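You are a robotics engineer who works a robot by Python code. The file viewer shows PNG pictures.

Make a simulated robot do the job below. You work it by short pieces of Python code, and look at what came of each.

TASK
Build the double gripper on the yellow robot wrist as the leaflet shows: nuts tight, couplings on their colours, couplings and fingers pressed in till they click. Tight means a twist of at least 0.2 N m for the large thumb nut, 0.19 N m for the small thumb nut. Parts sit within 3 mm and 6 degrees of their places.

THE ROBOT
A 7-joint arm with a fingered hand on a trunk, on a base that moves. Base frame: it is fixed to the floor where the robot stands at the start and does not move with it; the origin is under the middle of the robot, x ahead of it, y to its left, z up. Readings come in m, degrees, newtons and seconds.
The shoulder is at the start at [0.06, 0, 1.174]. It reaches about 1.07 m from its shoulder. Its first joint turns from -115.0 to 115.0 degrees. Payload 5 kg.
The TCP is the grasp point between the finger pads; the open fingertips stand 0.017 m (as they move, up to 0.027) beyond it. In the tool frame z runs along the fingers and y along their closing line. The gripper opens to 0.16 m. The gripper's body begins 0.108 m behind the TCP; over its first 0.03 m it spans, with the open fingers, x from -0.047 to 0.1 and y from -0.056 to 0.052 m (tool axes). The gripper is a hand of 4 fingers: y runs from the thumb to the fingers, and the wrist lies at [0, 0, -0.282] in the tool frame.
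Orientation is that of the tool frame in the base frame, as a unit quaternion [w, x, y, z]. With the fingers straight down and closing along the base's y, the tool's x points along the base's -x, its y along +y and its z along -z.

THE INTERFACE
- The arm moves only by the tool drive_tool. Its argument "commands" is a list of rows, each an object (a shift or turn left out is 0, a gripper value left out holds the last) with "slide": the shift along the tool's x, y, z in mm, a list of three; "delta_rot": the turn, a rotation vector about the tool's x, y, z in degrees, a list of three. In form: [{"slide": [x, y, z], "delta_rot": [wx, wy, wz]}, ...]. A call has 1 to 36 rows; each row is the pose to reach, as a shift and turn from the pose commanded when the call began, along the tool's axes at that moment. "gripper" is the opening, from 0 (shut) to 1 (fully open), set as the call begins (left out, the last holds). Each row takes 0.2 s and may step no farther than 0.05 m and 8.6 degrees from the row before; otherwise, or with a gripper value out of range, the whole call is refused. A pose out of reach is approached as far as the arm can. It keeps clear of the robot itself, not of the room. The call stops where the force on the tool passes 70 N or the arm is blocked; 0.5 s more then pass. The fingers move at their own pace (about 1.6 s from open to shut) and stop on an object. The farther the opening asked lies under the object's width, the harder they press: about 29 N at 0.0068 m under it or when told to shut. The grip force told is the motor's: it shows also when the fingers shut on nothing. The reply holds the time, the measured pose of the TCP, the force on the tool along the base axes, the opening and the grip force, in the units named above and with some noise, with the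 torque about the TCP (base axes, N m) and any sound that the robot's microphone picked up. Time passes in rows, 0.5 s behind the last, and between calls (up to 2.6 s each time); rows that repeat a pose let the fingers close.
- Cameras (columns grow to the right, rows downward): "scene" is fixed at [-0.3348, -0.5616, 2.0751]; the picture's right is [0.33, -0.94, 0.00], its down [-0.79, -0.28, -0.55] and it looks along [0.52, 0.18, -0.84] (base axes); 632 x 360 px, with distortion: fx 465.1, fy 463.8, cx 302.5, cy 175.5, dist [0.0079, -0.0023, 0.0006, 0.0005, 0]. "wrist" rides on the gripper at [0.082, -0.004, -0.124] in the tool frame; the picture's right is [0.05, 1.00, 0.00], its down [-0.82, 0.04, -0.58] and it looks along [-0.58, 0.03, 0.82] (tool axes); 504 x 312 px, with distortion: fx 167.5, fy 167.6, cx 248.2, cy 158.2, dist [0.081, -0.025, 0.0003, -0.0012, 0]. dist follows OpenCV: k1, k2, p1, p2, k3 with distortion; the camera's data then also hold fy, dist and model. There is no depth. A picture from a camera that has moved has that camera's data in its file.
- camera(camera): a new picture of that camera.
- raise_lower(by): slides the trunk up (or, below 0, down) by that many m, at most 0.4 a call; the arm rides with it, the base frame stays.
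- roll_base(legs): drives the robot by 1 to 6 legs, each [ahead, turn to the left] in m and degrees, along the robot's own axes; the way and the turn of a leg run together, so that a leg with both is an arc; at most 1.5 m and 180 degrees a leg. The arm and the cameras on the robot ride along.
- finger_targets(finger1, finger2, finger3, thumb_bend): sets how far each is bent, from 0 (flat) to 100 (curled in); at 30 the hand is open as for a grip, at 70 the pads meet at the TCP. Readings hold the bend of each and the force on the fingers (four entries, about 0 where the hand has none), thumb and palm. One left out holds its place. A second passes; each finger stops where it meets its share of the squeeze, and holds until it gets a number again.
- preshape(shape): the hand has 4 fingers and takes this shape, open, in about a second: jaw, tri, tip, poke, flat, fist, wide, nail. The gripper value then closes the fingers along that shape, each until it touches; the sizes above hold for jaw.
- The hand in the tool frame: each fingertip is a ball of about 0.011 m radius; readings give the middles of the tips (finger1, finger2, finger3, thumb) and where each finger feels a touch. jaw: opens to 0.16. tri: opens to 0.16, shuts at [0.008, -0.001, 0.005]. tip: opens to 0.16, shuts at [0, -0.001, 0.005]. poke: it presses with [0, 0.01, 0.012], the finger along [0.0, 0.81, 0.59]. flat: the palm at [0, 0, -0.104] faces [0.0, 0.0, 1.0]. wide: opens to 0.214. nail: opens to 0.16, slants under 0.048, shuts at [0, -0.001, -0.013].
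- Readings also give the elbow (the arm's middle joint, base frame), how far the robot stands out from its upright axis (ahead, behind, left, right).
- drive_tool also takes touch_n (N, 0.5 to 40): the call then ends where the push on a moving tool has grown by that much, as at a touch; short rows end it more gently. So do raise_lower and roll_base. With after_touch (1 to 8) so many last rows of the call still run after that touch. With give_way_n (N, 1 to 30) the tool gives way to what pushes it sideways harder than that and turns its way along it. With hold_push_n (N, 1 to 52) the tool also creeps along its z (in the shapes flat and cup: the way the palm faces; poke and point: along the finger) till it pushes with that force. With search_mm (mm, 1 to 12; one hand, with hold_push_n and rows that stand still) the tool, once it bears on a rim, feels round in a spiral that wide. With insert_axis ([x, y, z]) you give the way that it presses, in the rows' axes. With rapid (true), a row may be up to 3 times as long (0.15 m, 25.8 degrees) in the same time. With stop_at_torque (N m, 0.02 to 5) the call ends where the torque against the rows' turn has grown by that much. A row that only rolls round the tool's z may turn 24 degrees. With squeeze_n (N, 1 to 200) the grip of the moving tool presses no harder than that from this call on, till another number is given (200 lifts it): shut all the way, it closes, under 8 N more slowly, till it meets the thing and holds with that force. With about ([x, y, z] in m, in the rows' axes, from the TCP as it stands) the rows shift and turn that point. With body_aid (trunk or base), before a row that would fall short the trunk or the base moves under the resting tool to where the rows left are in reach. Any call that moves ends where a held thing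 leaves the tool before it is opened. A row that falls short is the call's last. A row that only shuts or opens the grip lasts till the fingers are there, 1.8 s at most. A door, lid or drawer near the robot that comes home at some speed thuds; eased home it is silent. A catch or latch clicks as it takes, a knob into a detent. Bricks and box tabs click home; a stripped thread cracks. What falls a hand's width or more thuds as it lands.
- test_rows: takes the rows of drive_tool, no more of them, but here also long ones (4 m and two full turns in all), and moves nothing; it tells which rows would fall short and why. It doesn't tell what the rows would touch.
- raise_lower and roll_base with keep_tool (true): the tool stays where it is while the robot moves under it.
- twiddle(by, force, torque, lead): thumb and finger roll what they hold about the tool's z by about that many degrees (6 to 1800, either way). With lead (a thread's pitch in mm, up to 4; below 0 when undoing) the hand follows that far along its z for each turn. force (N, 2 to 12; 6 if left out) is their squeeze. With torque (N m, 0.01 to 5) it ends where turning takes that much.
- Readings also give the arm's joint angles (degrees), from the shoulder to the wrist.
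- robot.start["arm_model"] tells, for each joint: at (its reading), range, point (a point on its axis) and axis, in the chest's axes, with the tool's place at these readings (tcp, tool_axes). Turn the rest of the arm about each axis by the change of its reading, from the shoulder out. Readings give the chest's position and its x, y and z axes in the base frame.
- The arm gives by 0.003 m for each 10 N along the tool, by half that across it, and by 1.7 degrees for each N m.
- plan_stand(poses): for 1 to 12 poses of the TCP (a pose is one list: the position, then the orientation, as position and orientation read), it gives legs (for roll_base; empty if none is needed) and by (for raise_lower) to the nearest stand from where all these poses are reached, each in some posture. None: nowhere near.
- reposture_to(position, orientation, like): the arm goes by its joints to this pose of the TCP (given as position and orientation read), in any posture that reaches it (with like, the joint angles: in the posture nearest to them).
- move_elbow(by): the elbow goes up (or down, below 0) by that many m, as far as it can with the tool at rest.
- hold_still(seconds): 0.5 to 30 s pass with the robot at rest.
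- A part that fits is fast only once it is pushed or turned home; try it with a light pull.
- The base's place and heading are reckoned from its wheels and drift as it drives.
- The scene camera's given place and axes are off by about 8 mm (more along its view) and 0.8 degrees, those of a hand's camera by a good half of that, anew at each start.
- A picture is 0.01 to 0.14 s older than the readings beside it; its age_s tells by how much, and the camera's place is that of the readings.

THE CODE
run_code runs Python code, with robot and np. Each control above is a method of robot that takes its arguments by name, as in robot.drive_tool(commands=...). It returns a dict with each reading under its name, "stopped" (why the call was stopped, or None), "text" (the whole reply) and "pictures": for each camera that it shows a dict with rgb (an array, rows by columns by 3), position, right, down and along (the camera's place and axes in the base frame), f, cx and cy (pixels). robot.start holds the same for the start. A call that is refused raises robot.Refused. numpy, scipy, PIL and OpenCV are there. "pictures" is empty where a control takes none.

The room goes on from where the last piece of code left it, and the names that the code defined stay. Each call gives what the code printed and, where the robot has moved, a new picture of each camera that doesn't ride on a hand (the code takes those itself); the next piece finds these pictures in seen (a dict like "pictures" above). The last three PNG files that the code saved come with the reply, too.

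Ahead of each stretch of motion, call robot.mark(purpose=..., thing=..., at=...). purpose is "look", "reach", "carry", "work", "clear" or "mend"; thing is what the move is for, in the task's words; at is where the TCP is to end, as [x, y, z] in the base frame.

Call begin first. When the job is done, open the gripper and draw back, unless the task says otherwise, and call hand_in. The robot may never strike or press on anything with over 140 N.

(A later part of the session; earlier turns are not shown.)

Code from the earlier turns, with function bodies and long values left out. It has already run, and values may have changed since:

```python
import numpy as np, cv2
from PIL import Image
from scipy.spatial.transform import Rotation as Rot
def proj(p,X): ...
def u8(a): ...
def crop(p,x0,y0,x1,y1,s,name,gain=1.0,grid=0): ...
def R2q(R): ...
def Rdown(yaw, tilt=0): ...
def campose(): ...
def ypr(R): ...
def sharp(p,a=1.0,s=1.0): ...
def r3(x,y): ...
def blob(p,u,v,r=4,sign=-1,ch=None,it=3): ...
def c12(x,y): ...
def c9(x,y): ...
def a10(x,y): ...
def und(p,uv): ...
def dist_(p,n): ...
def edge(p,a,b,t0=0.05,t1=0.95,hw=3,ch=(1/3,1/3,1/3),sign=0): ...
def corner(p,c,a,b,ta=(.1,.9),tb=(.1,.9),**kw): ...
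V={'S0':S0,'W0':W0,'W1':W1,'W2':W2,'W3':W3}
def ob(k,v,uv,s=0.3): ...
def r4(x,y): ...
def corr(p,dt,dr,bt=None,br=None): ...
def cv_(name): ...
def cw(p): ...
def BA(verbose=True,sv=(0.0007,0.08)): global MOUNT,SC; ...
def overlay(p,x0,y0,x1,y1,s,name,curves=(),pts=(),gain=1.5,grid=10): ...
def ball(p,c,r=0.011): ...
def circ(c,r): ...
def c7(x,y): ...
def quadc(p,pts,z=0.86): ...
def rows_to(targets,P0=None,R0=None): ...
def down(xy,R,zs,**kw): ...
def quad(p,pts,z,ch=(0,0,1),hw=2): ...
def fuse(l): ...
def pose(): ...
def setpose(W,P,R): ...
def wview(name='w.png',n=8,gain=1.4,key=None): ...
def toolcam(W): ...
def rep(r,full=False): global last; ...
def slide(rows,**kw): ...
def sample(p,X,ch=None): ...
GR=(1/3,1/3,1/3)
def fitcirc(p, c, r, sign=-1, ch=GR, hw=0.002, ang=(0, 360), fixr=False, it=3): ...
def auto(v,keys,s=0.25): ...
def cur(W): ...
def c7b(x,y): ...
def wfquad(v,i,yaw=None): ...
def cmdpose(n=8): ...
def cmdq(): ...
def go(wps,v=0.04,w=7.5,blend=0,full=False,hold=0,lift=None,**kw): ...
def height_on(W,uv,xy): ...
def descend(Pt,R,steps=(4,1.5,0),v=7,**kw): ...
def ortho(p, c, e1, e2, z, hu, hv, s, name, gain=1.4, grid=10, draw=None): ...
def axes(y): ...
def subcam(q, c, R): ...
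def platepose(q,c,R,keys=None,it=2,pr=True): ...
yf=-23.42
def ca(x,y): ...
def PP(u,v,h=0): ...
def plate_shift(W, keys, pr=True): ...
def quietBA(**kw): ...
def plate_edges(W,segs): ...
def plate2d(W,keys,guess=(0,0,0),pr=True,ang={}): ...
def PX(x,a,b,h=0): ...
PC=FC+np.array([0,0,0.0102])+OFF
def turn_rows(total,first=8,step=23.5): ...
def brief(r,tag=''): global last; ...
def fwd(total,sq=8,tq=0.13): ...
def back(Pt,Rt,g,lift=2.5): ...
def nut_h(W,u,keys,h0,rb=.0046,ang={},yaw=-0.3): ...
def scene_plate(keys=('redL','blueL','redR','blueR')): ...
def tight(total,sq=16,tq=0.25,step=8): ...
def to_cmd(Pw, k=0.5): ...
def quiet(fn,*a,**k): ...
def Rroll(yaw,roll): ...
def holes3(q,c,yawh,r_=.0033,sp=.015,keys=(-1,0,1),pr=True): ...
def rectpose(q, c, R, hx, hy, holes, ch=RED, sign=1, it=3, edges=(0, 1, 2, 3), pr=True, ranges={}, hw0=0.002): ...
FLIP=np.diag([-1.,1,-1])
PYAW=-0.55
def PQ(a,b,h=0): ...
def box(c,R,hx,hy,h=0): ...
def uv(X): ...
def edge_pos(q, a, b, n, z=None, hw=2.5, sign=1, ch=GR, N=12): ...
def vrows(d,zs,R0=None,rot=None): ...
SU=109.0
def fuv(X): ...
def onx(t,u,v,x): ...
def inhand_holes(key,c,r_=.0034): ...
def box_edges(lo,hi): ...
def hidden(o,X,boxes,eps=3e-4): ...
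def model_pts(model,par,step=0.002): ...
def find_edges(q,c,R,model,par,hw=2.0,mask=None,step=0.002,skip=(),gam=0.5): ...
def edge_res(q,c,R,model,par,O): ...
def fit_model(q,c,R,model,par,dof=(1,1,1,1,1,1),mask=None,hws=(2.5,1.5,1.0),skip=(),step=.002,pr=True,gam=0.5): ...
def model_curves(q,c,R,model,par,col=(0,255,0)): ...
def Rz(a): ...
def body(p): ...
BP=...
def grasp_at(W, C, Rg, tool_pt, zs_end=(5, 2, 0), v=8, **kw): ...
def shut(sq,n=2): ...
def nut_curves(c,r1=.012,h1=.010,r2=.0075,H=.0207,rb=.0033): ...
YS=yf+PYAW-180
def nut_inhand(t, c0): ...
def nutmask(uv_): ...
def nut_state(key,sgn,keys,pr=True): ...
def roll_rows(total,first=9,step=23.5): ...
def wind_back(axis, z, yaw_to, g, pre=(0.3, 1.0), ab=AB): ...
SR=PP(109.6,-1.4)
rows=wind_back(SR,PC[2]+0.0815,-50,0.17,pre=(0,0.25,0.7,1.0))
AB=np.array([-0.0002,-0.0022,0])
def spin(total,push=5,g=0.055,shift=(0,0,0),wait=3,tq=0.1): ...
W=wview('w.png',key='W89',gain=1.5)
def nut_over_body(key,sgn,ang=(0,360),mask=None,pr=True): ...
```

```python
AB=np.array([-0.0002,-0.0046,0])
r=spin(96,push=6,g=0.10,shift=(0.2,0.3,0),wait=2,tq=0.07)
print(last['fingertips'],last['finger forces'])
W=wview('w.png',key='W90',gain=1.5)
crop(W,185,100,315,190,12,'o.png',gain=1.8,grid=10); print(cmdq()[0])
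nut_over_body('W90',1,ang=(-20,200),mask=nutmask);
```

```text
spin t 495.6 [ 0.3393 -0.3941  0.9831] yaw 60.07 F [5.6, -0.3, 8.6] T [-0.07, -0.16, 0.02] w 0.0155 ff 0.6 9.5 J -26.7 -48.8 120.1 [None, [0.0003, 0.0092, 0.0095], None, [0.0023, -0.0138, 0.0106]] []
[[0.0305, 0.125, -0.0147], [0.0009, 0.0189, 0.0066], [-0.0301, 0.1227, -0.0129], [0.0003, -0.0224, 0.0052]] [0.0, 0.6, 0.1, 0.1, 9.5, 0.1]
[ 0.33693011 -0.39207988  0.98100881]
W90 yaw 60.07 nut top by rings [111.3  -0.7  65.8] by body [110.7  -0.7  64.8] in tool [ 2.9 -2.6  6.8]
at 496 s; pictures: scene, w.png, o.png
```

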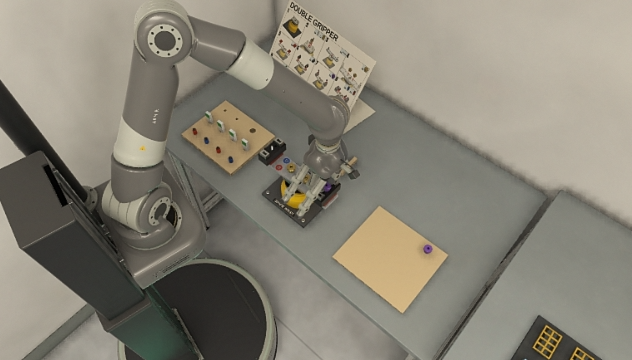

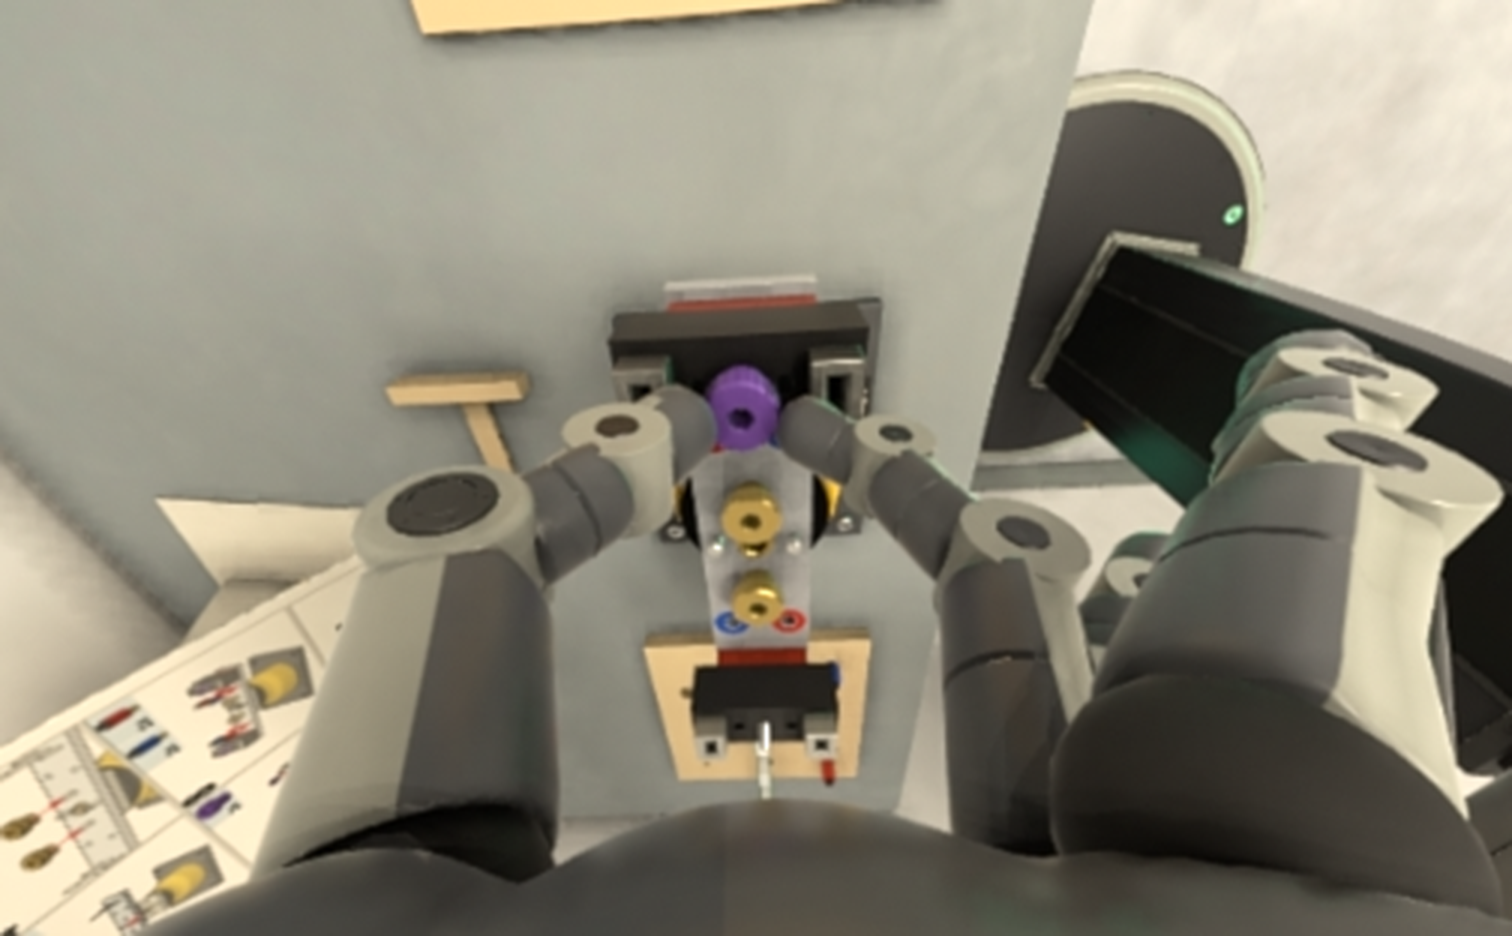

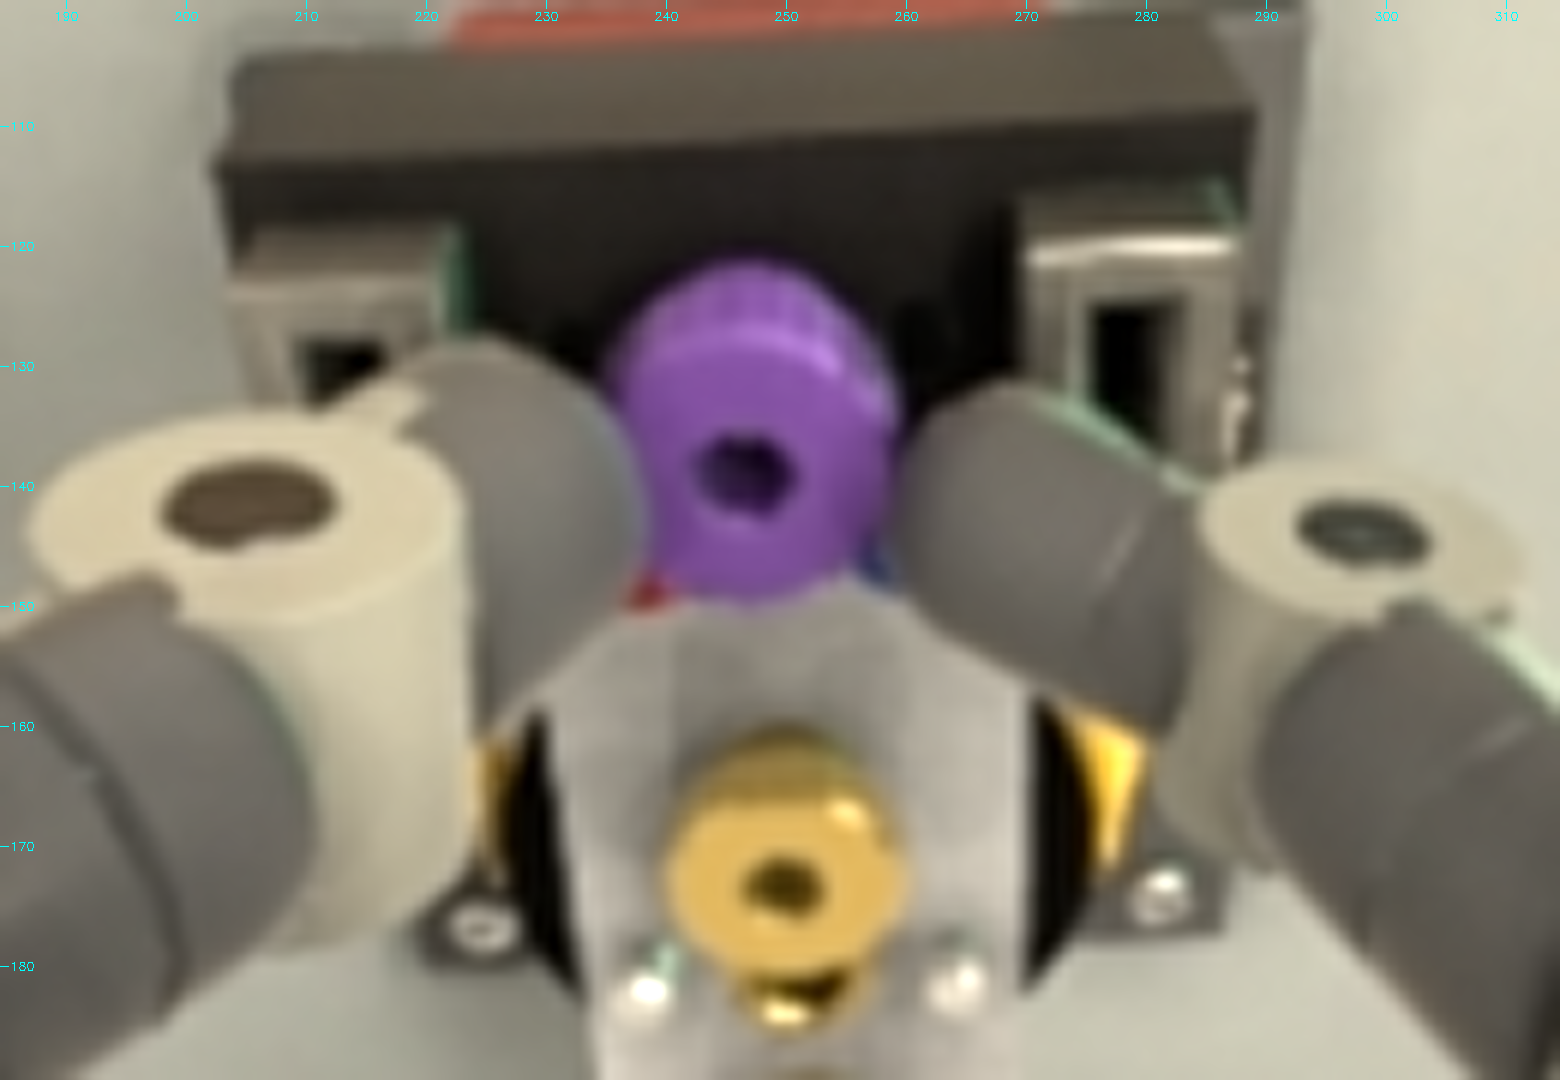

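```python
print(PP(109.6,-1.4))
AB=np.array([-0.0004,-0.0009,0]); SR=np.array([0.3402,-0.3957,0])
rows=wind_back(SR,PC[2]+0.082,YS+35,0.175,pre=(0.3,0.7,1.0),ab=AB)
lastrow=rows[-1]; P0,R0=cmdq()
for dz in(4,9,12.5,14.5):
    rows.append({'slide':(np.array(lastrow['slide'])+R0.T@np.array([0,0,-dz])).round(2).tolist(),'delta_rot':lastrow['delta_rot']})
r=brief(robot.drive_tool(commands=rows,gripper=0.175,about=AB.tolist()),'back')
W=wview('w.png',key='W91',gain=1.5); print(cmdq()[0])
nut_over_body('W91',1,mask=nutmask);
crop(W,185,90,315,190,12,'o.png',gain=1.8,grid=10);
```

```text
[ 0.34027543 -0.39617702  0.91049526]
back t 498.8 [ 0.3409 -0.3967  0.9777] yaw -169.03 F [0.7, 0.1, 0.1] T [0.04, -0.04, -0.05] w 0.0289 ff 0.1 0.0 J -1.8 -18.8 7.0  []
[ 0.34056675 -0.39633542  0.97788639]
W91 yaw -169.03 nut top by rings [108.3  -1.9  62.9] by body [107.2  -0.4  66. ] in tool [-0.2 -2.   4.4]
at 499 s; pictures: scene, w.png, o.png
```

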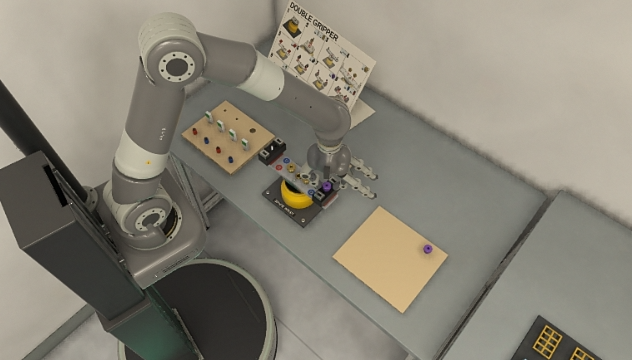

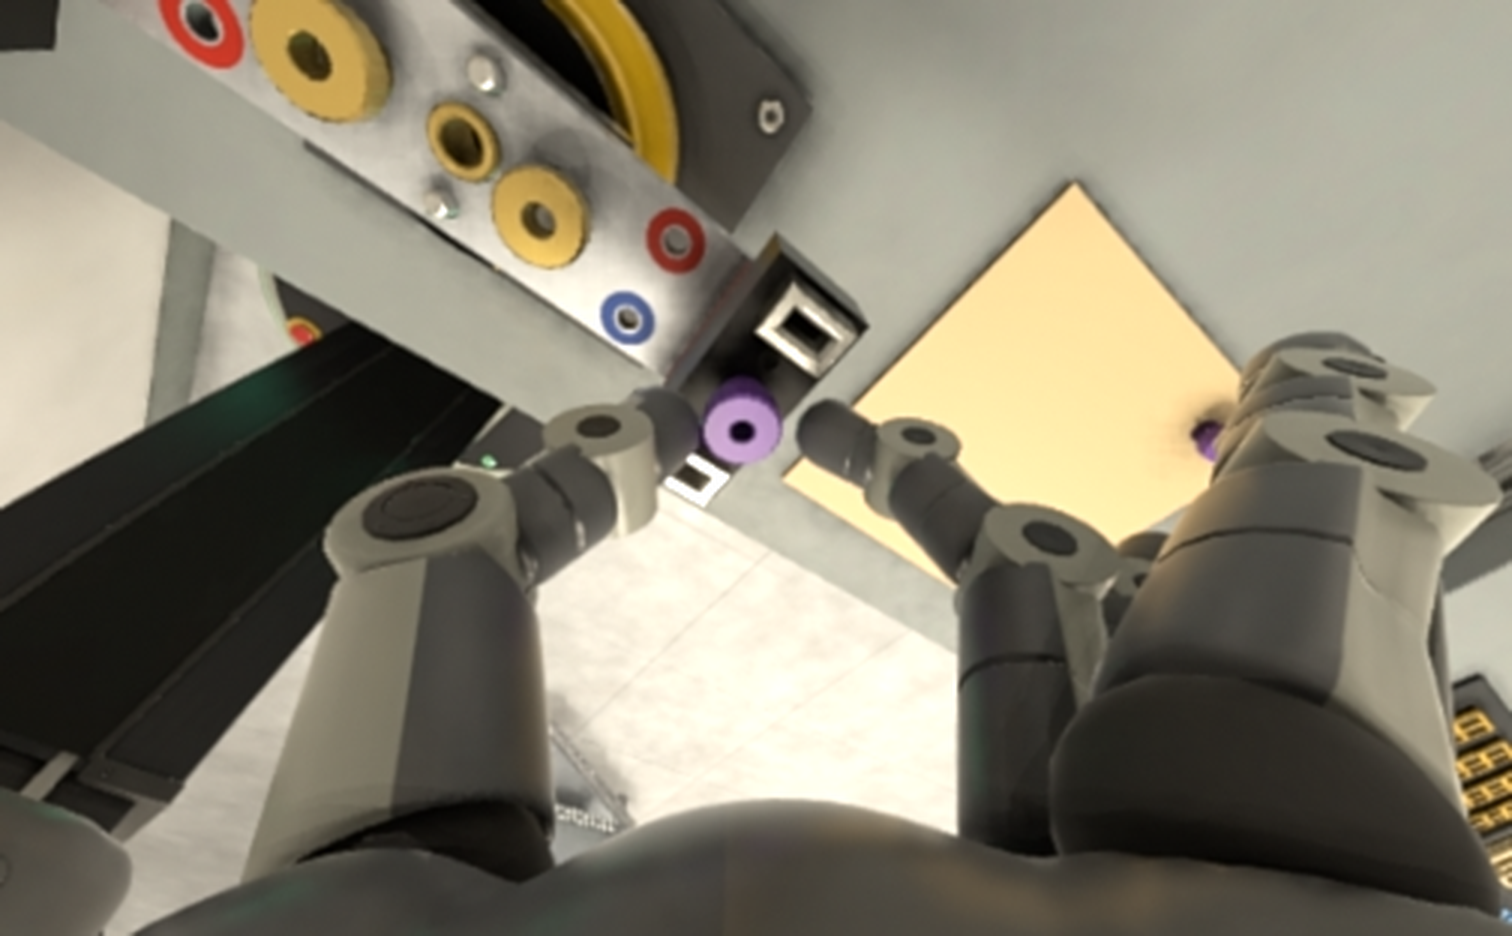

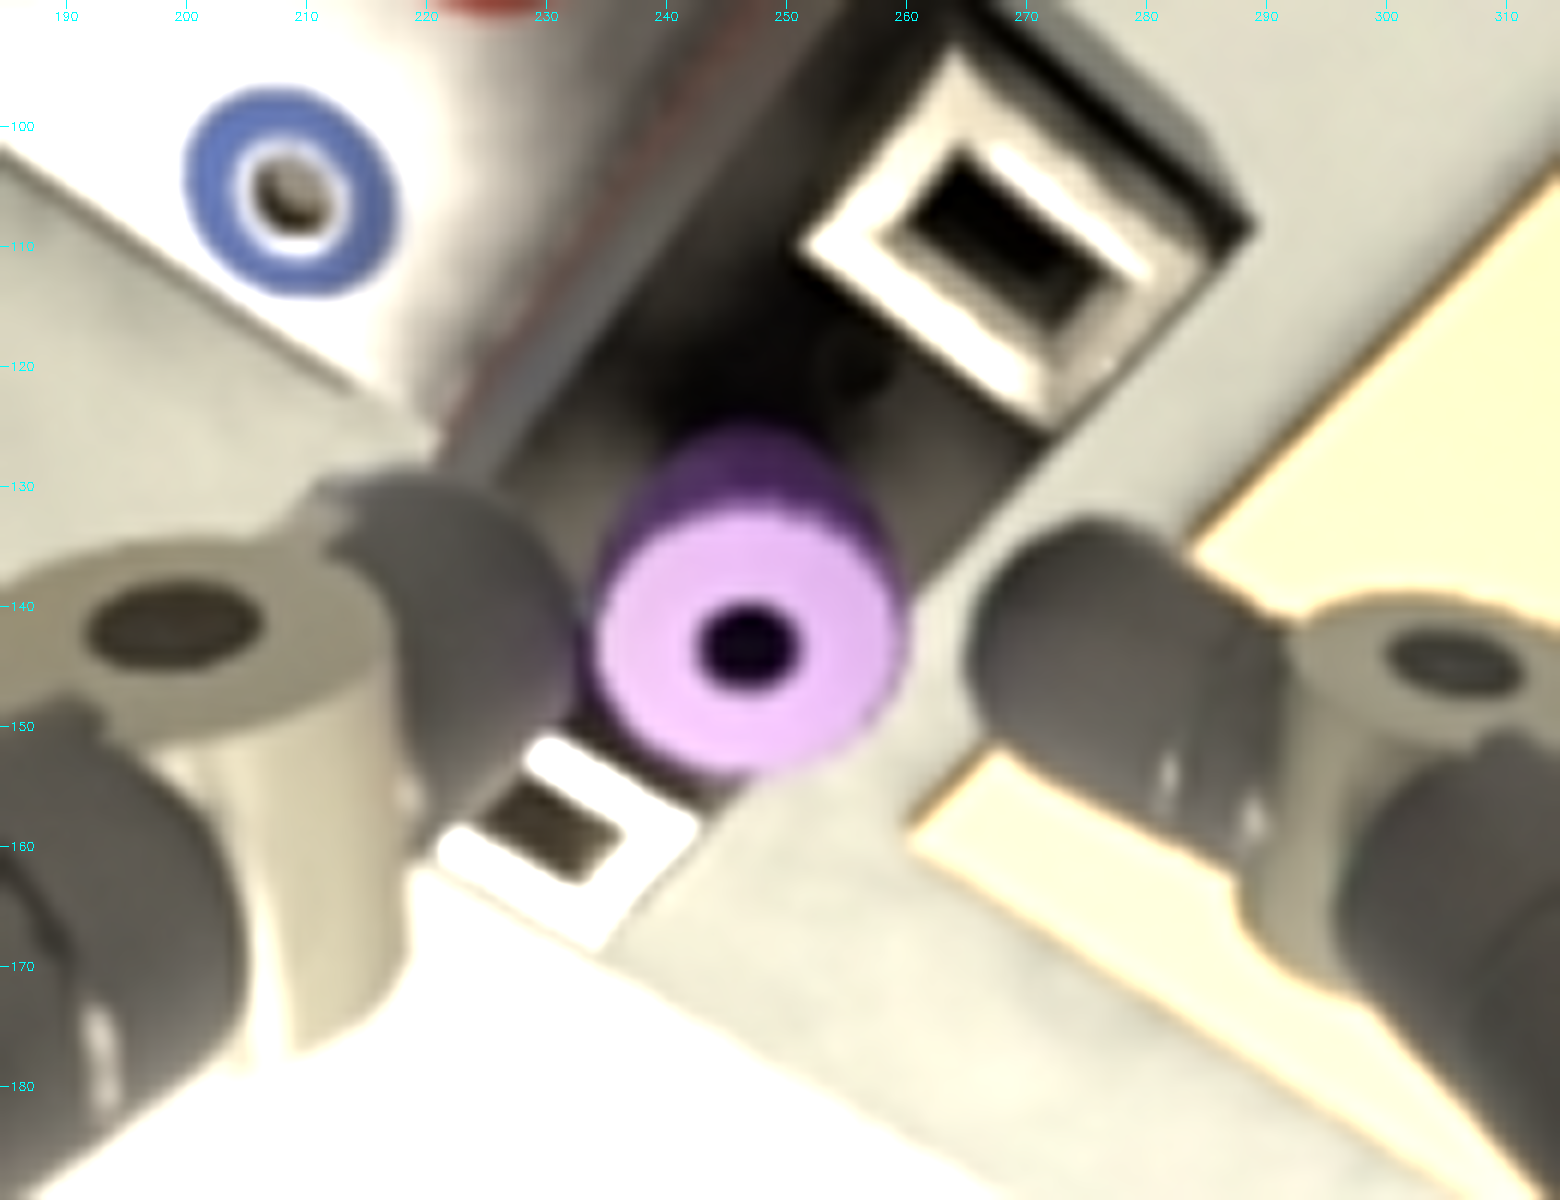

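```python
def stroke(total=68,sq=6,tq=0.12,pre=(0,0,0),lead=0.2):
    pre=[float(x) for x in pre]
    rows=[{'slide':pre}]+[{'slide':[pre[0],pre[1],pre[2]+lead*float(a)/total],'delta_rot':[0,0,float(a)]} for a in (12,12+(total-22)/2,total-10,total)]
    try: return brief(robot.drive_tool(commands=rows,gripper=0,squeeze_n=sq,stop_at_torque=tq,about=AB.tolist()),'fwd')
    except robot.Refused:
        rows=[{'slide':pre}]+[{'slide':pre,'delta_rot':[0,0,float(a)]} for a in (12,12+(total-22)/2,total-10,total)]
        return brief(robot.drive_tool(commands=rows,gripper=0,squeeze_n=sq,stop_at_torque=tq,about=AB.tolist()),'fwd')
def rewind(axis,z,yaw_to,g=0.175):
    P0,R0=cmdq(); y0=ypr(R0)[0]; tot=(yaw_to-y0+180)%360-180
    s=(R0.T@(np.r_[axis[:2],z]-(P0+R0@AB))*1e3).round(2)
    rows=[{'slide':[0,0,0]},{'slide':s.tolist(),'delta_rot':np.degrees(Rot.from_matrix(R0.T@Rdown(y0+min(4,tot))).as_rotvec()).round(4).tolist()}]
    n=max(int(np.ceil((tot-12)/23.5)),1)
    for a in list(4+(tot-12)*np.arange(1,n+1)/n)+[tot] if tot>14 else [tot]:
        rows.append({'slide':s.tolist(),'delta_rot':np.degrees(Rot.from_matrix(R0.T@Rdown(y0+a)).as_rotvec()).round(4).tolist()})
    return brief(robot.drive_tool(commands=rows,gripper=g,about=AB.tolist()),'back')
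SR=np.array([0.3403,-0.3952,0]); zN=0.9766; turned=307
r=stroke(68,pre=(0,-0.7,1.3),lead=0); turned+=68
for i in range(3):
    if r['stopped']: break
    zN-=0.0002; r=rewind(SR,zN,YS+34); r=stroke(68,lead=0); turned+=68
W=wview(None,key='W92'); nut_over_body('W92',1,mask=nutmask); print(turned)
crop(W,185,90,315,190,12,'o.png',gain=1.8,grid=10);
```

```text
fwd t 500.3 [ 0.3392 -0.3966  0.9759] yaw 122.86 F [0.0, 1.1, 0.4] T [0.0, -0.01, 0.04] w 0.0197 ff 5.1 6.2 J -14.3 -33.7 66.4 [None, [0.0, 0.011, 0.006], None, [0.0006, -0.0122, 0.0038]] []
back t 502.5 [ 0.3418 -0.3959  0.9765] yaw -169.73 F [0.2, -0.1, -0.6] T [0.03, -0.01, 0.01] w 0.0265 ff 0.0 0.0 J -1.1 -18.1 7.6  []
fwd t 504.4 [ 0.3407 -0.3967  0.9762] yaw 121.86 F [-0.4, 0.4, 0.3] T [-0.04, 0.03, 0.03] w 0.0191 ff 4.7 4.8 J -14.0 -33.4 67.6 [None, [0.0004, 0.0114, 0.0058], None, [-0.0012, -0.0123, 0.0042]] []
back t 506.6 [ 0.3425 -0.396   0.976 ] yaw -169.5 F [0.0, 0.6, -0.3] T [0.03, -0.02, -0.01] w 0.0269 ff 0.1 0.0 J -0.7 -17.6 7.6  []
fwd t 508.5 [ 0.3399 -0.397   0.9768] yaw 121.75 F [1.4, 0.0, -0.3] T [0.0, -0.02, 0.03] w 0.0179 ff 5.5 6.6 J -13.5 -32.9 67.8 [None, [-0.0009, 0.012, 0.0067], None, [0.001, -0.0117, 0.0044]] []
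back t 510.6 [ 0.3424 -0.3971  0.9766] yaw -169.89 F [0.8, -0.1, 0.8] T [-0.01, -0.04, 0.0] w 0.0267 ff 0.0 0.1 J -0.4 -17.3 8.3  []
fwd t 512.3 [ 0.3407 -0.3971  0.9761] yaw 121.71 F [-0.2, -1.1, 0.5] T [0.0, 0.0, 0.05] w 0.0162 ff 6.6 6.8 J -14.6 -34.2 67.0 [None, [0.0002, 0.0112, 0.0071], None, [-0.0005, -0.0116, 0.0041]] []
W92 yaw 121.71 nut top by rings [109.   -0.9  63.4] by body [109.4  -0.2  64.8] in tool [-1.  -1.   2.1]
579
at 512 s; pictures: scene, o.png
```

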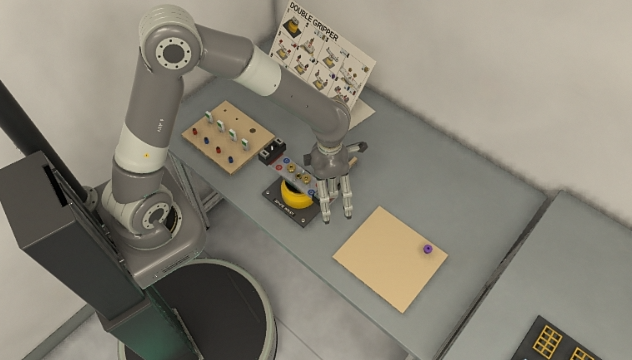

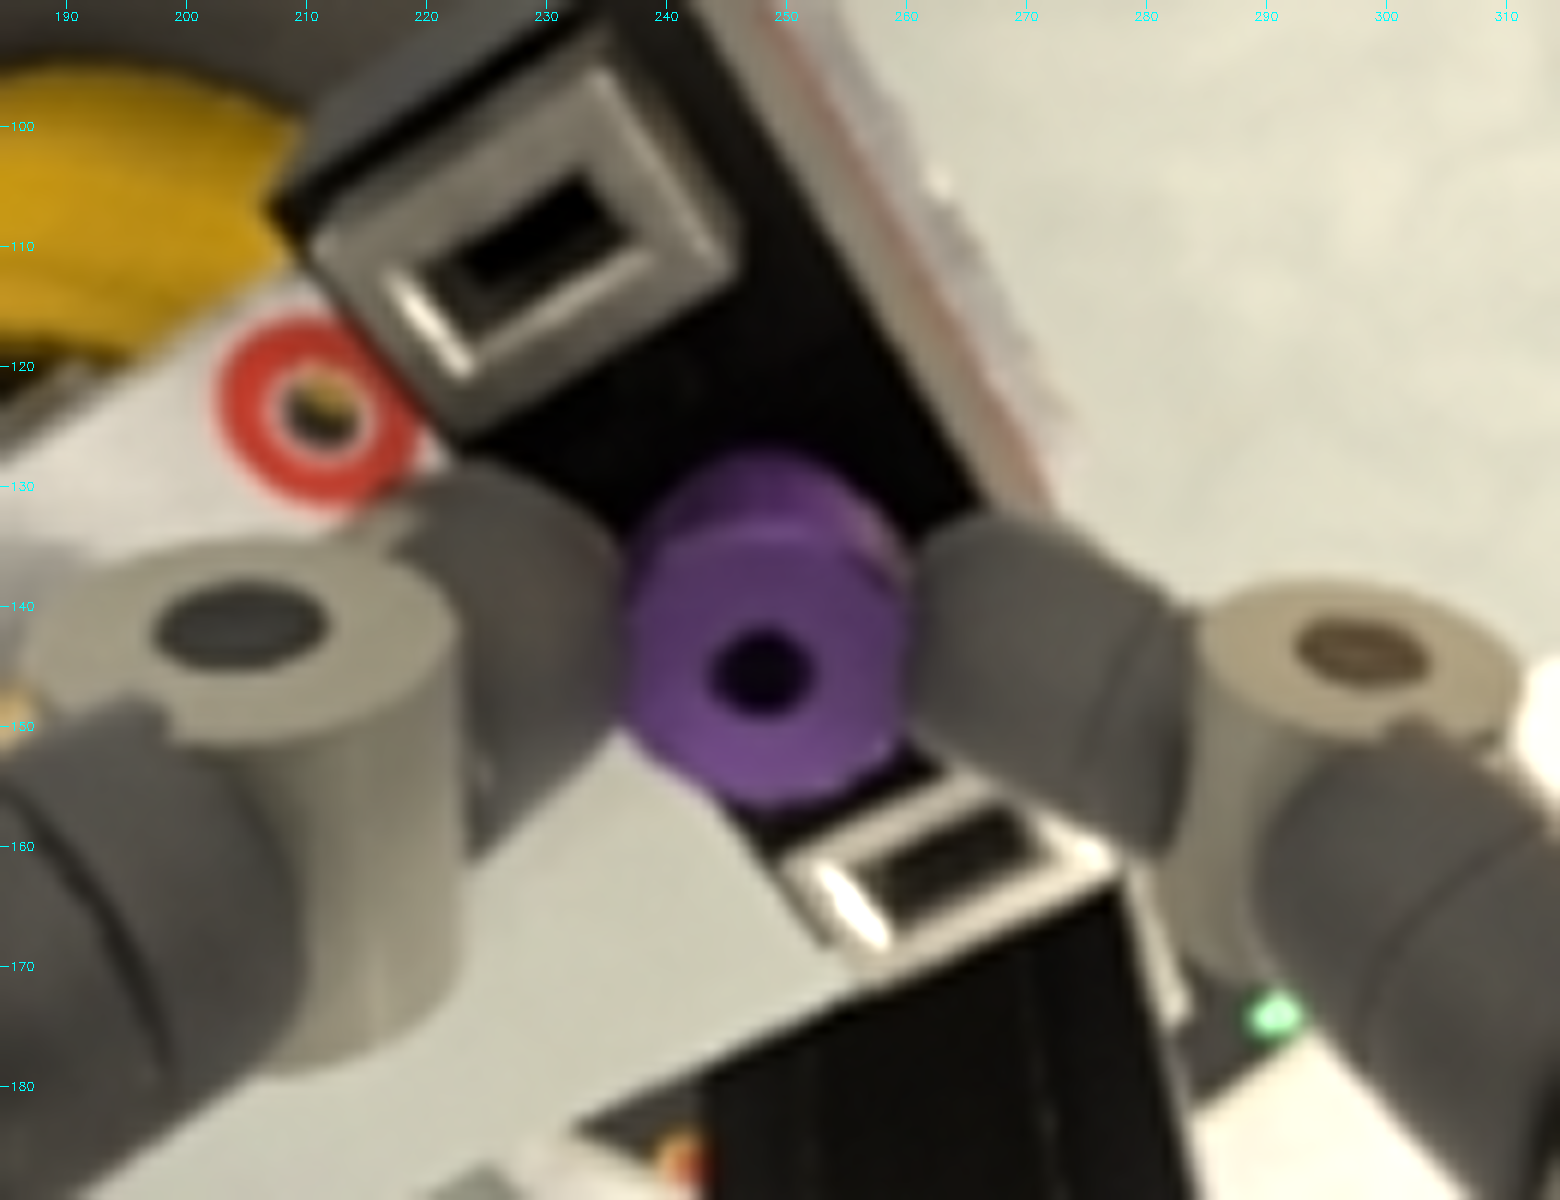

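```python
for i in range(10):
    zN-=0.00022; r=rewind(SR,zN,YS+33)
    if r['stopped']: break
    r=stroke(66,lead=0); turned+=66
    if r['stopped'] or abs(r['ft_torque'][2])>0.1: break
W=wview(None,key='W93'); nut_over_body('W93',1,mask=nutmask); print(turned)
crop(W,185,90,315,190,12,'o.png',gain=1.8,grid=10);
```

```text
back t 514.8 [ 0.3415 -0.3972  0.975 ] yaw -170.58 F [-0.6, 0.3, -0.2] T [0.01, 0.01, -0.01] w 0.0276 ff 0.1 0.0 J -1.5 -18.6 8.3  []
fwd t 516.9 [ 0.3406 -0.397   0.9757] yaw 123.09 F [1.4, 0.1, 0.2] T [0.02, 0.02, 0.02] w 0.021 ff 4.4 4.9 J -13.9 -33.4 66.3 [None, [-0.001, 0.0116, 0.0058], None, [-0.0009, -0.0132, 0.004]] []
back t 518.9 [ 0.3424 -0.3974  0.9755] yaw -170.81 F [-0.3, 0.0, -0.1] T [0.01, 0.03, 0.0] w 0.0276 ff 0.0 0.0 J -1.2 -18.2 8.8  []
fwd t 521.0 [ 0.3396 -0.3972  0.9751] yaw 122.86 F [-0.6, -0.2, -0.7] T [-0.05, 0.02, 0.03] w 0.0194 ff 5.2 5.4 J -13.7 -33.0 66.8 [None, [-0.0009, 0.0105, 0.0054], None, [0.0012, -0.0124, 0.0034]] []
back t 523.3 [ 0.341  -0.3977  0.9747] yaw -170.65 F [0.7, -0.6, 0.1] T [0.01, 0.0, -0.05] w 0.0274 ff 0.0 0.0 J -0.5 -17.6 8.5  []
fwd t 525.2 [ 0.3394 -0.3964  0.9749] yaw 123.11 F [2.0, 0.6, -0.3] T [-0.03, 0.02, 0.02] w 0.0184 ff 4.5 6.2 J -12.8 -32.3 66.4 [None, [0.0012, 0.0109, 0.0061], None, [-0.0008, -0.012, 0.0039]] []
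back t 527.5 [ 0.3418 -0.3968  0.9749] yaw -170.63 F [0.1, 0.2, 0.6] T [0.02, -0.03, -0.01] w 0.0272 ff 0.0 0.0 J -0.3 -17.2 9.0  []
fwd t 529.4 [ 0.3417 -0.3973  0.9755] yaw 123.05 F [-0.8, 0.5, 0.4] T [-0.04, 0.04, 0.02] w 0.0183 ff 6.5 7.0 J -12.7 -32.0 67.1 [None, [-0.0016, 0.0115, 0.0059], None, [-0.0001, -0.0125, 0.0039]] []
back t 531.7 [ 0.3408 -0.3976  0.9758] yaw -170.52 F [0.6, 1.1, 0.0] T [0.0, 0.0, 0.01] w 0.0277 ff 0.1 0.0 J 0.1 -16.8 9.1  []
fwd t 533.7 [ 0.3406 -0.3971  0.9746] yaw 122.78 F [-0.1, 0.1, -0.1] T [-0.03, 0.04, 0.03] w 0.0204 ff 5.1 4.9 J -13.9 -33.5 66.2 [None, [-0.0001, 0.0109, 0.006], None, [0.0003, -0.0119, 0.0042]] []
back t 536.0 [ 0.3415 -0.3967  0.9744] yaw -170.93 F [-0.1, -0.2, -0.3] T [-0.03, 0.01, 0.01] w 0.0283 ff 0.1 0.1 J -1.2 -18.2 8.8  []
fwd t 538.0 [ 0.3406 -0.3971  0.974 ] yaw 122.87 F [-0.8, 0.0, 0.1] T [-0.01, 0.03, -0.01] w 0.0205 ff 4.6 4.1 J -13.5 -33.0 66.5 [None, [0.0001, 0.0115, 0.0063], None, [-0.0003, -0.0114, 0.0032]] []
back t 540.3 [ 0.3418 -0.3971  0.9739] yaw -170.75 F [0.2, -0.4, -1.0] T [0.04, 0.0, 0.0] w 0.0273 ff 0.0 0.0 J -0.9 -17.8 9.0  []
fwd t 542.0 [ 0.3406 -0.3963  0.9748] yaw 123.07 F [0.5, -0.2, -0.2] T [-0.06, -0.01, 0.03] w 0.019 ff 4.8 5.0 J -13.4 -32.6 67.1 [None, [-0.0001, 0.0113, 0.0058], None, [-0.0015, -0.0117, 0.004]] []
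back t 544.2 [ 0.3417 -0.3977  0.9738] yaw -170.92 F [0.9, -0.7, -0.1] T [0.01, -0.02, -0.02] w 0.0268 ff 0.1 0.0 J -0.5 -17.4 9.2  []
fwd t 546.1 [ 0.3404 -0.3974  0.9735] yaw 122.92 F [0.5, -0.4, 0.3] T [-0.01, 0.02, 0.01] w 0.0209 ff 5.2 4.8 J -12.8 -32.1 67.0 [None, [-0.0006, 0.0107, 0.0057], None, [-0.0021, -0.0128, 0.0039]] []
back t 548.2 [ 0.3408 -0.3969  0.9737] yaw -170.71 F [-0.2, -0.3, 1.0] T [-0.01, 0.0, 0.0] w 0.0282 ff 0.0 0.1 J 0.2 -16.8 8.8  []
fwd t 550.3 [ 0.34   -0.3971  0.9733] yaw 123.02 F [-1.4, 1.4, -0.7] T [0.03, 0.01, 0.05] w 0.02 ff 5.4 5.5 J -12.4 -31.7 67.1 [None, [-0.0013, 0.0106, 0.0064], None, [0.0014, -0.012, 0.0039]] []
back t 552.5 [ 0.3413 -0.3971  0.9739] yaw -170.58 F [-0.2, 0.0, -0.2] T [0.0, -0.01, -0.05] w 0.0269 ff 0.1 0.1 J 0.4 -16.5 9.1  []
fwd t 554.4 [ 0.3396 -0.3959  0.9732] yaw 123.08 F [-0.3, 0.1, 0.4] T [-0.01, 0.03, 0.04] w 0.0182 ff 5.2 5.3 J -12.1 -31.3 67.2 [None, [0.002, 0.0101, 0.0057], None, [-0.0009, -0.0119, 0.0044]] []
W93 yaw 123.08 nut top by rings [108.3  -1.7  61.6] by body [108.7  -0.9  63. ] in tool [-0.3 -1.4  1.1]
1239
at 554 s; pictures: scene, o.png
```

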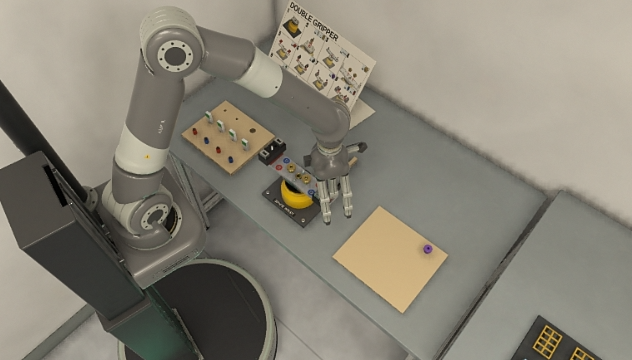

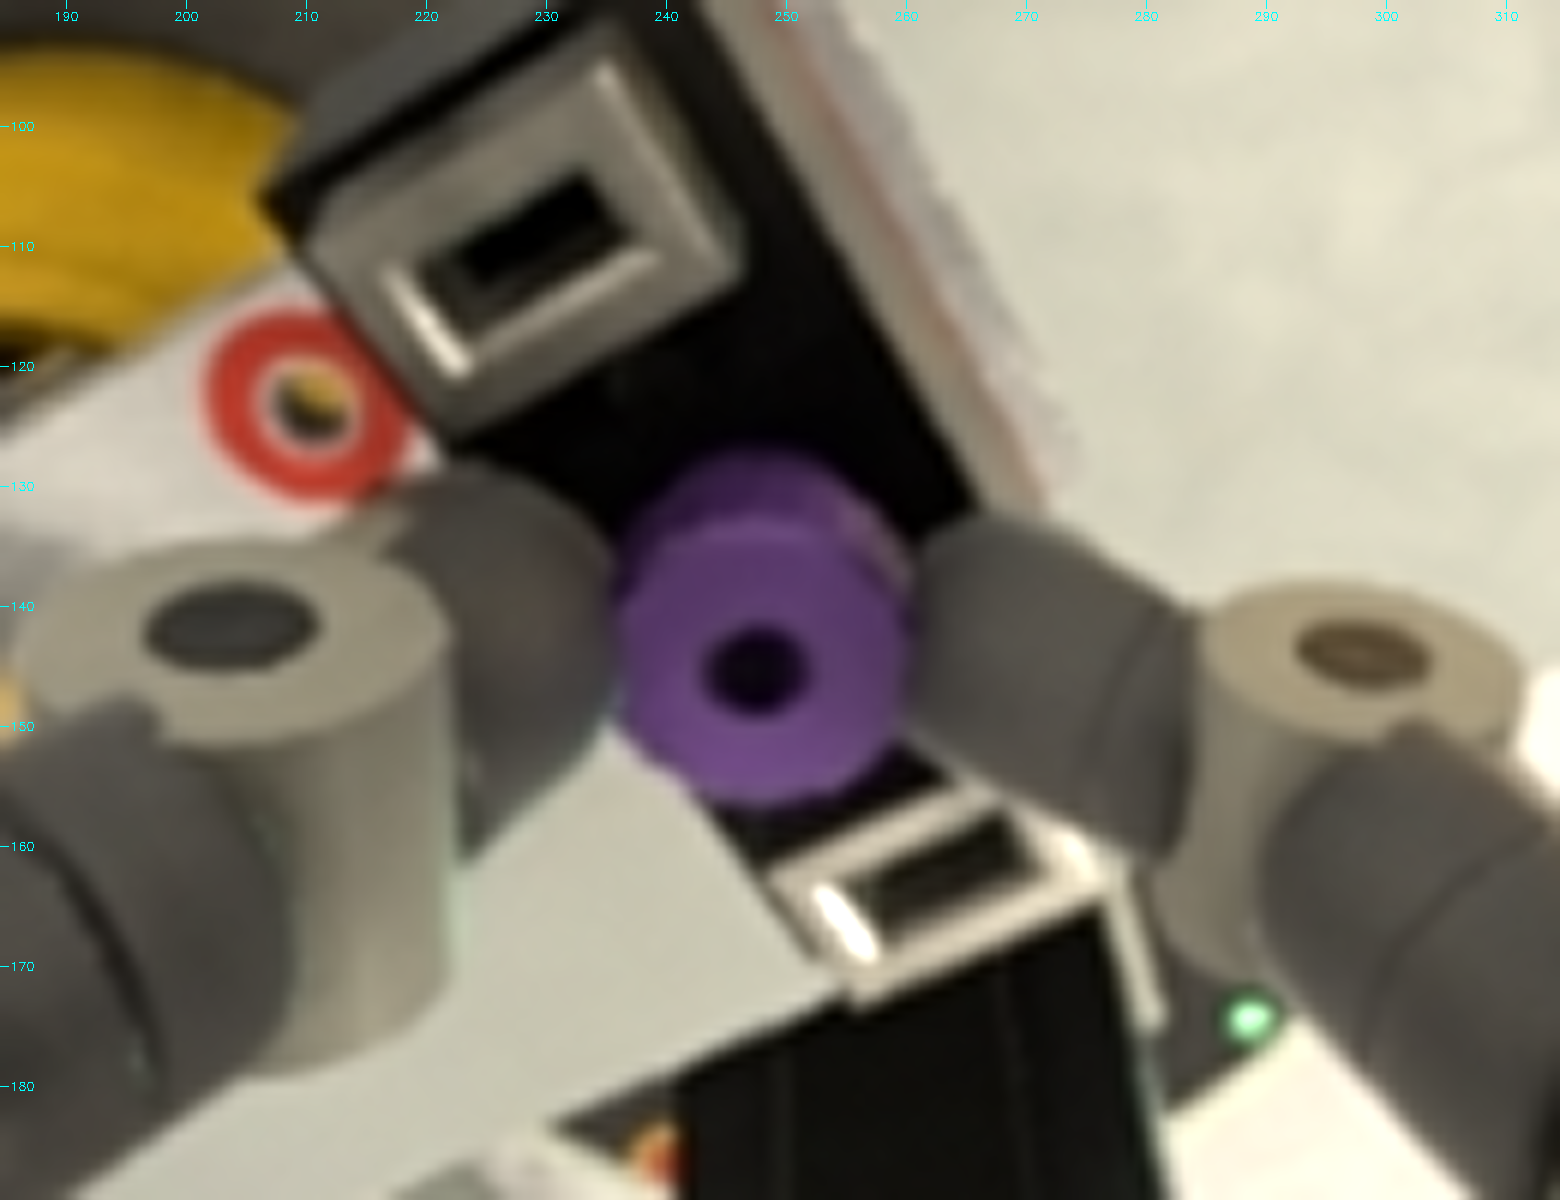

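```python
for i in range(9):
    zN-=0.00015; r=rewind(SR,zN,YS+32)
    if r['stopped']: break
    r=stroke(64,lead=0,tq=0.11); turned+=64
    if r['stopped'] or abs(r['ft_torque'][2])>0.085: break
W=wview(None,key='W94'); nut_over_body('W94',1,mask=nutmask); print(turned)
crop(W,185,90,315,190,12,'o.png',gain=1.8,grid=10);
```

```text
back t 556.6 [ 0.3405 -0.3959  0.973 ] yaw -171.73 F [-0.1, -0.6, 0.5] T [0.01, -0.04, -0.04] w 0.0264 ff 0.0 0.1 J 0.3 -16.5 10.3  []
fwd t 558.9 [ 0.3397 -0.3964  0.9728] yaw 124.18 F [-1.2, -0.7, 0.2] T [0.01, 0.05, 0.02] w 0.0213 ff 5.3 4.9 J -11.7 -30.7 66.4 [None, [-0.0003, 0.0117, 0.0063], None, [0.0008, -0.0131, 0.0043]] []
back t 562.0 [ 0.3413 -0.3972  0.9747] yaw -172.02 F [0.7, 0.6, 0.0] T [0.01, 0.01, 0.01] w 0.027 ff 0.0 0.1 J 0.3 -16.5 10.9  []
fwd t 563.9 [ 0.3395 -0.3972  0.9734] yaw 123.82 F [0.0, 0.4, 0.1] T [-0.03, 0.03, 0.03] w 0.0193 ff 5.8 5.5 J -13.0 -32.4 65.8 [None, [-0.0006, 0.0119, 0.0065], None, [0.0013, -0.0118, 0.0032]] []
back t 566.1 [ 0.342  -0.3981  0.9741] yaw -171.85 F [-0.2, 0.5, 0.0] T [0.0, 0.01, -0.01] w 0.0279 ff 0.1 0.0 J -0.7 -17.7 10.1  []
fwd t 568.2 [ 0.3398 -0.3972  0.9734] yaw 123.69 F [0.2, 1.1, 0.5] T [-0.02, 0.01, 0.02] w 0.02 ff 4.8 4.5 J -12.7 -32.0 66.1 [None, [0.0005, 0.0101, 0.0056], None, [-0.0009, -0.012, 0.0044]] []
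back t 570.5 [ 0.3417 -0.3963  0.9724] yaw -171.99 F [0.1, -0.3, -0.4] T [0.01, 0.0, -0.01] w 0.027 ff 0.0 0.0 J -0.2 -17.1 10.1  []
fwd t 572.4 [ 0.3407 -0.3974  0.9717] yaw 123.81 F [0.2, -0.5, 0.6] T [0.0, 0.02, 0.05] w 0.0201 ff 5.1 4.8 J -12.2 -31.5 66.2 [None, [0.0002, 0.0116, 0.0058], None, [-0.0034, -0.0129, 0.0038]] []
back t 574.6 [ 0.3418 -0.3961  0.9734] yaw -171.75 F [0.0, 0.3, -0.8] T [-0.01, 0.0, -0.04] w 0.027 ff 0.1 0.0 J 0.1 -16.8 10.2  []
fwd t 576.5 [ 0.3398 -0.3977  0.9721] yaw 124.03 F [-0.4, -0.1, 0.6] T [0.01, 0.02, -0.01] w 0.0167 ff 6.3 6.0 J -12.0 -31.2 66.3 [None, [-0.0011, 0.011, 0.0066], None, [0.0013, -0.0123, 0.0043]] []
back t 578.8 [ 0.3418 -0.3965  0.9733] yaw -171.56 F [0.5, -0.2, -0.2] T [0.03, 0.02, 0.0] w 0.0262 ff 0.0 0.0 J 0.2 -16.5 10.4  []
fwd t 580.9 [ 0.3408 -0.3965  0.9721] yaw 123.94 F [-0.6, 0.5, 0.2] T [-0.02, 0.01, 0.03] w 0.0173 ff 6.0 5.8 J -12.0 -31.0 66.8 [None, [0.0011, 0.0104, 0.0068], None, [-0.0007, -0.0126, 0.004]] []
back t 583.2 [ 0.3405 -0.3957  0.9724] yaw -171.68 F [-0.7, 0.0, -0.3] T [-0.03, -0.01, -0.01] w 0.0272 ff 0.1 0.0 J 0.5 -16.3 10.5  []
fwd t 585.1 [ 0.3405 -0.3966  0.9721] yaw 123.73 F [0.0, -0.5, -0.9] T [-0.04, 0.02, 0.08] w 0.0201 ff 5.9 5.1 J -11.6 -30.7 66.7 [None, [-0.0014, 0.0115, 0.0058], None, [0.0013, -0.0121, 0.0043]] []
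back t 587.3 [ 0.3413 -0.3969  0.9724] yaw -171.74 F [-0.1, -0.8, 0.1] T [-0.02, 0.01, 0.02] w 0.0272 ff 0.1 0.0 J 0.6 -16.1 10.9  []
fwd t 589.2 [ 0.3393 -0.3962  0.9721] yaw 123.53 F [-2.0, 4.4, 1.8] T [0.06, 0.01, 0.05] w 0.0186 ff 5.7 7.4 J -11.5 -30.6 67.2 [None, [0.0012, 0.0117, 0.007], None, [0.0003, -0.0131, 0.0041]] []
back t 591.9 [ 0.3422 -0.3971  0.9722] yaw -171.5 F [-0.3, -0.4, -0.4] T [-0.01, 0.0, -0.02] w 0.028 ff 0.0 0.0 J 0.7 -15.9 11.0  []
fwd t 593.9 [ 0.3399 -0.3978  0.9723] yaw 123.68 F [0.9, -2.4, -1.0] T [-0.01, -0.01, 0.08] w 0.0203 ff 6.6 4.7 J -11.2 -30.3 67.2 [None, [-0.0013, 0.0119, 0.0067], None, [-0.0022, -0.0127, 0.0037]] []
W94 yaw 123.68 nut top by rings [109.5  -0.7  61.7] by body [109.7  -0.3  62.4] in tool [-0.6 -1.7  0. ]
1815
at 594 s; pictures: scene, o.png
```

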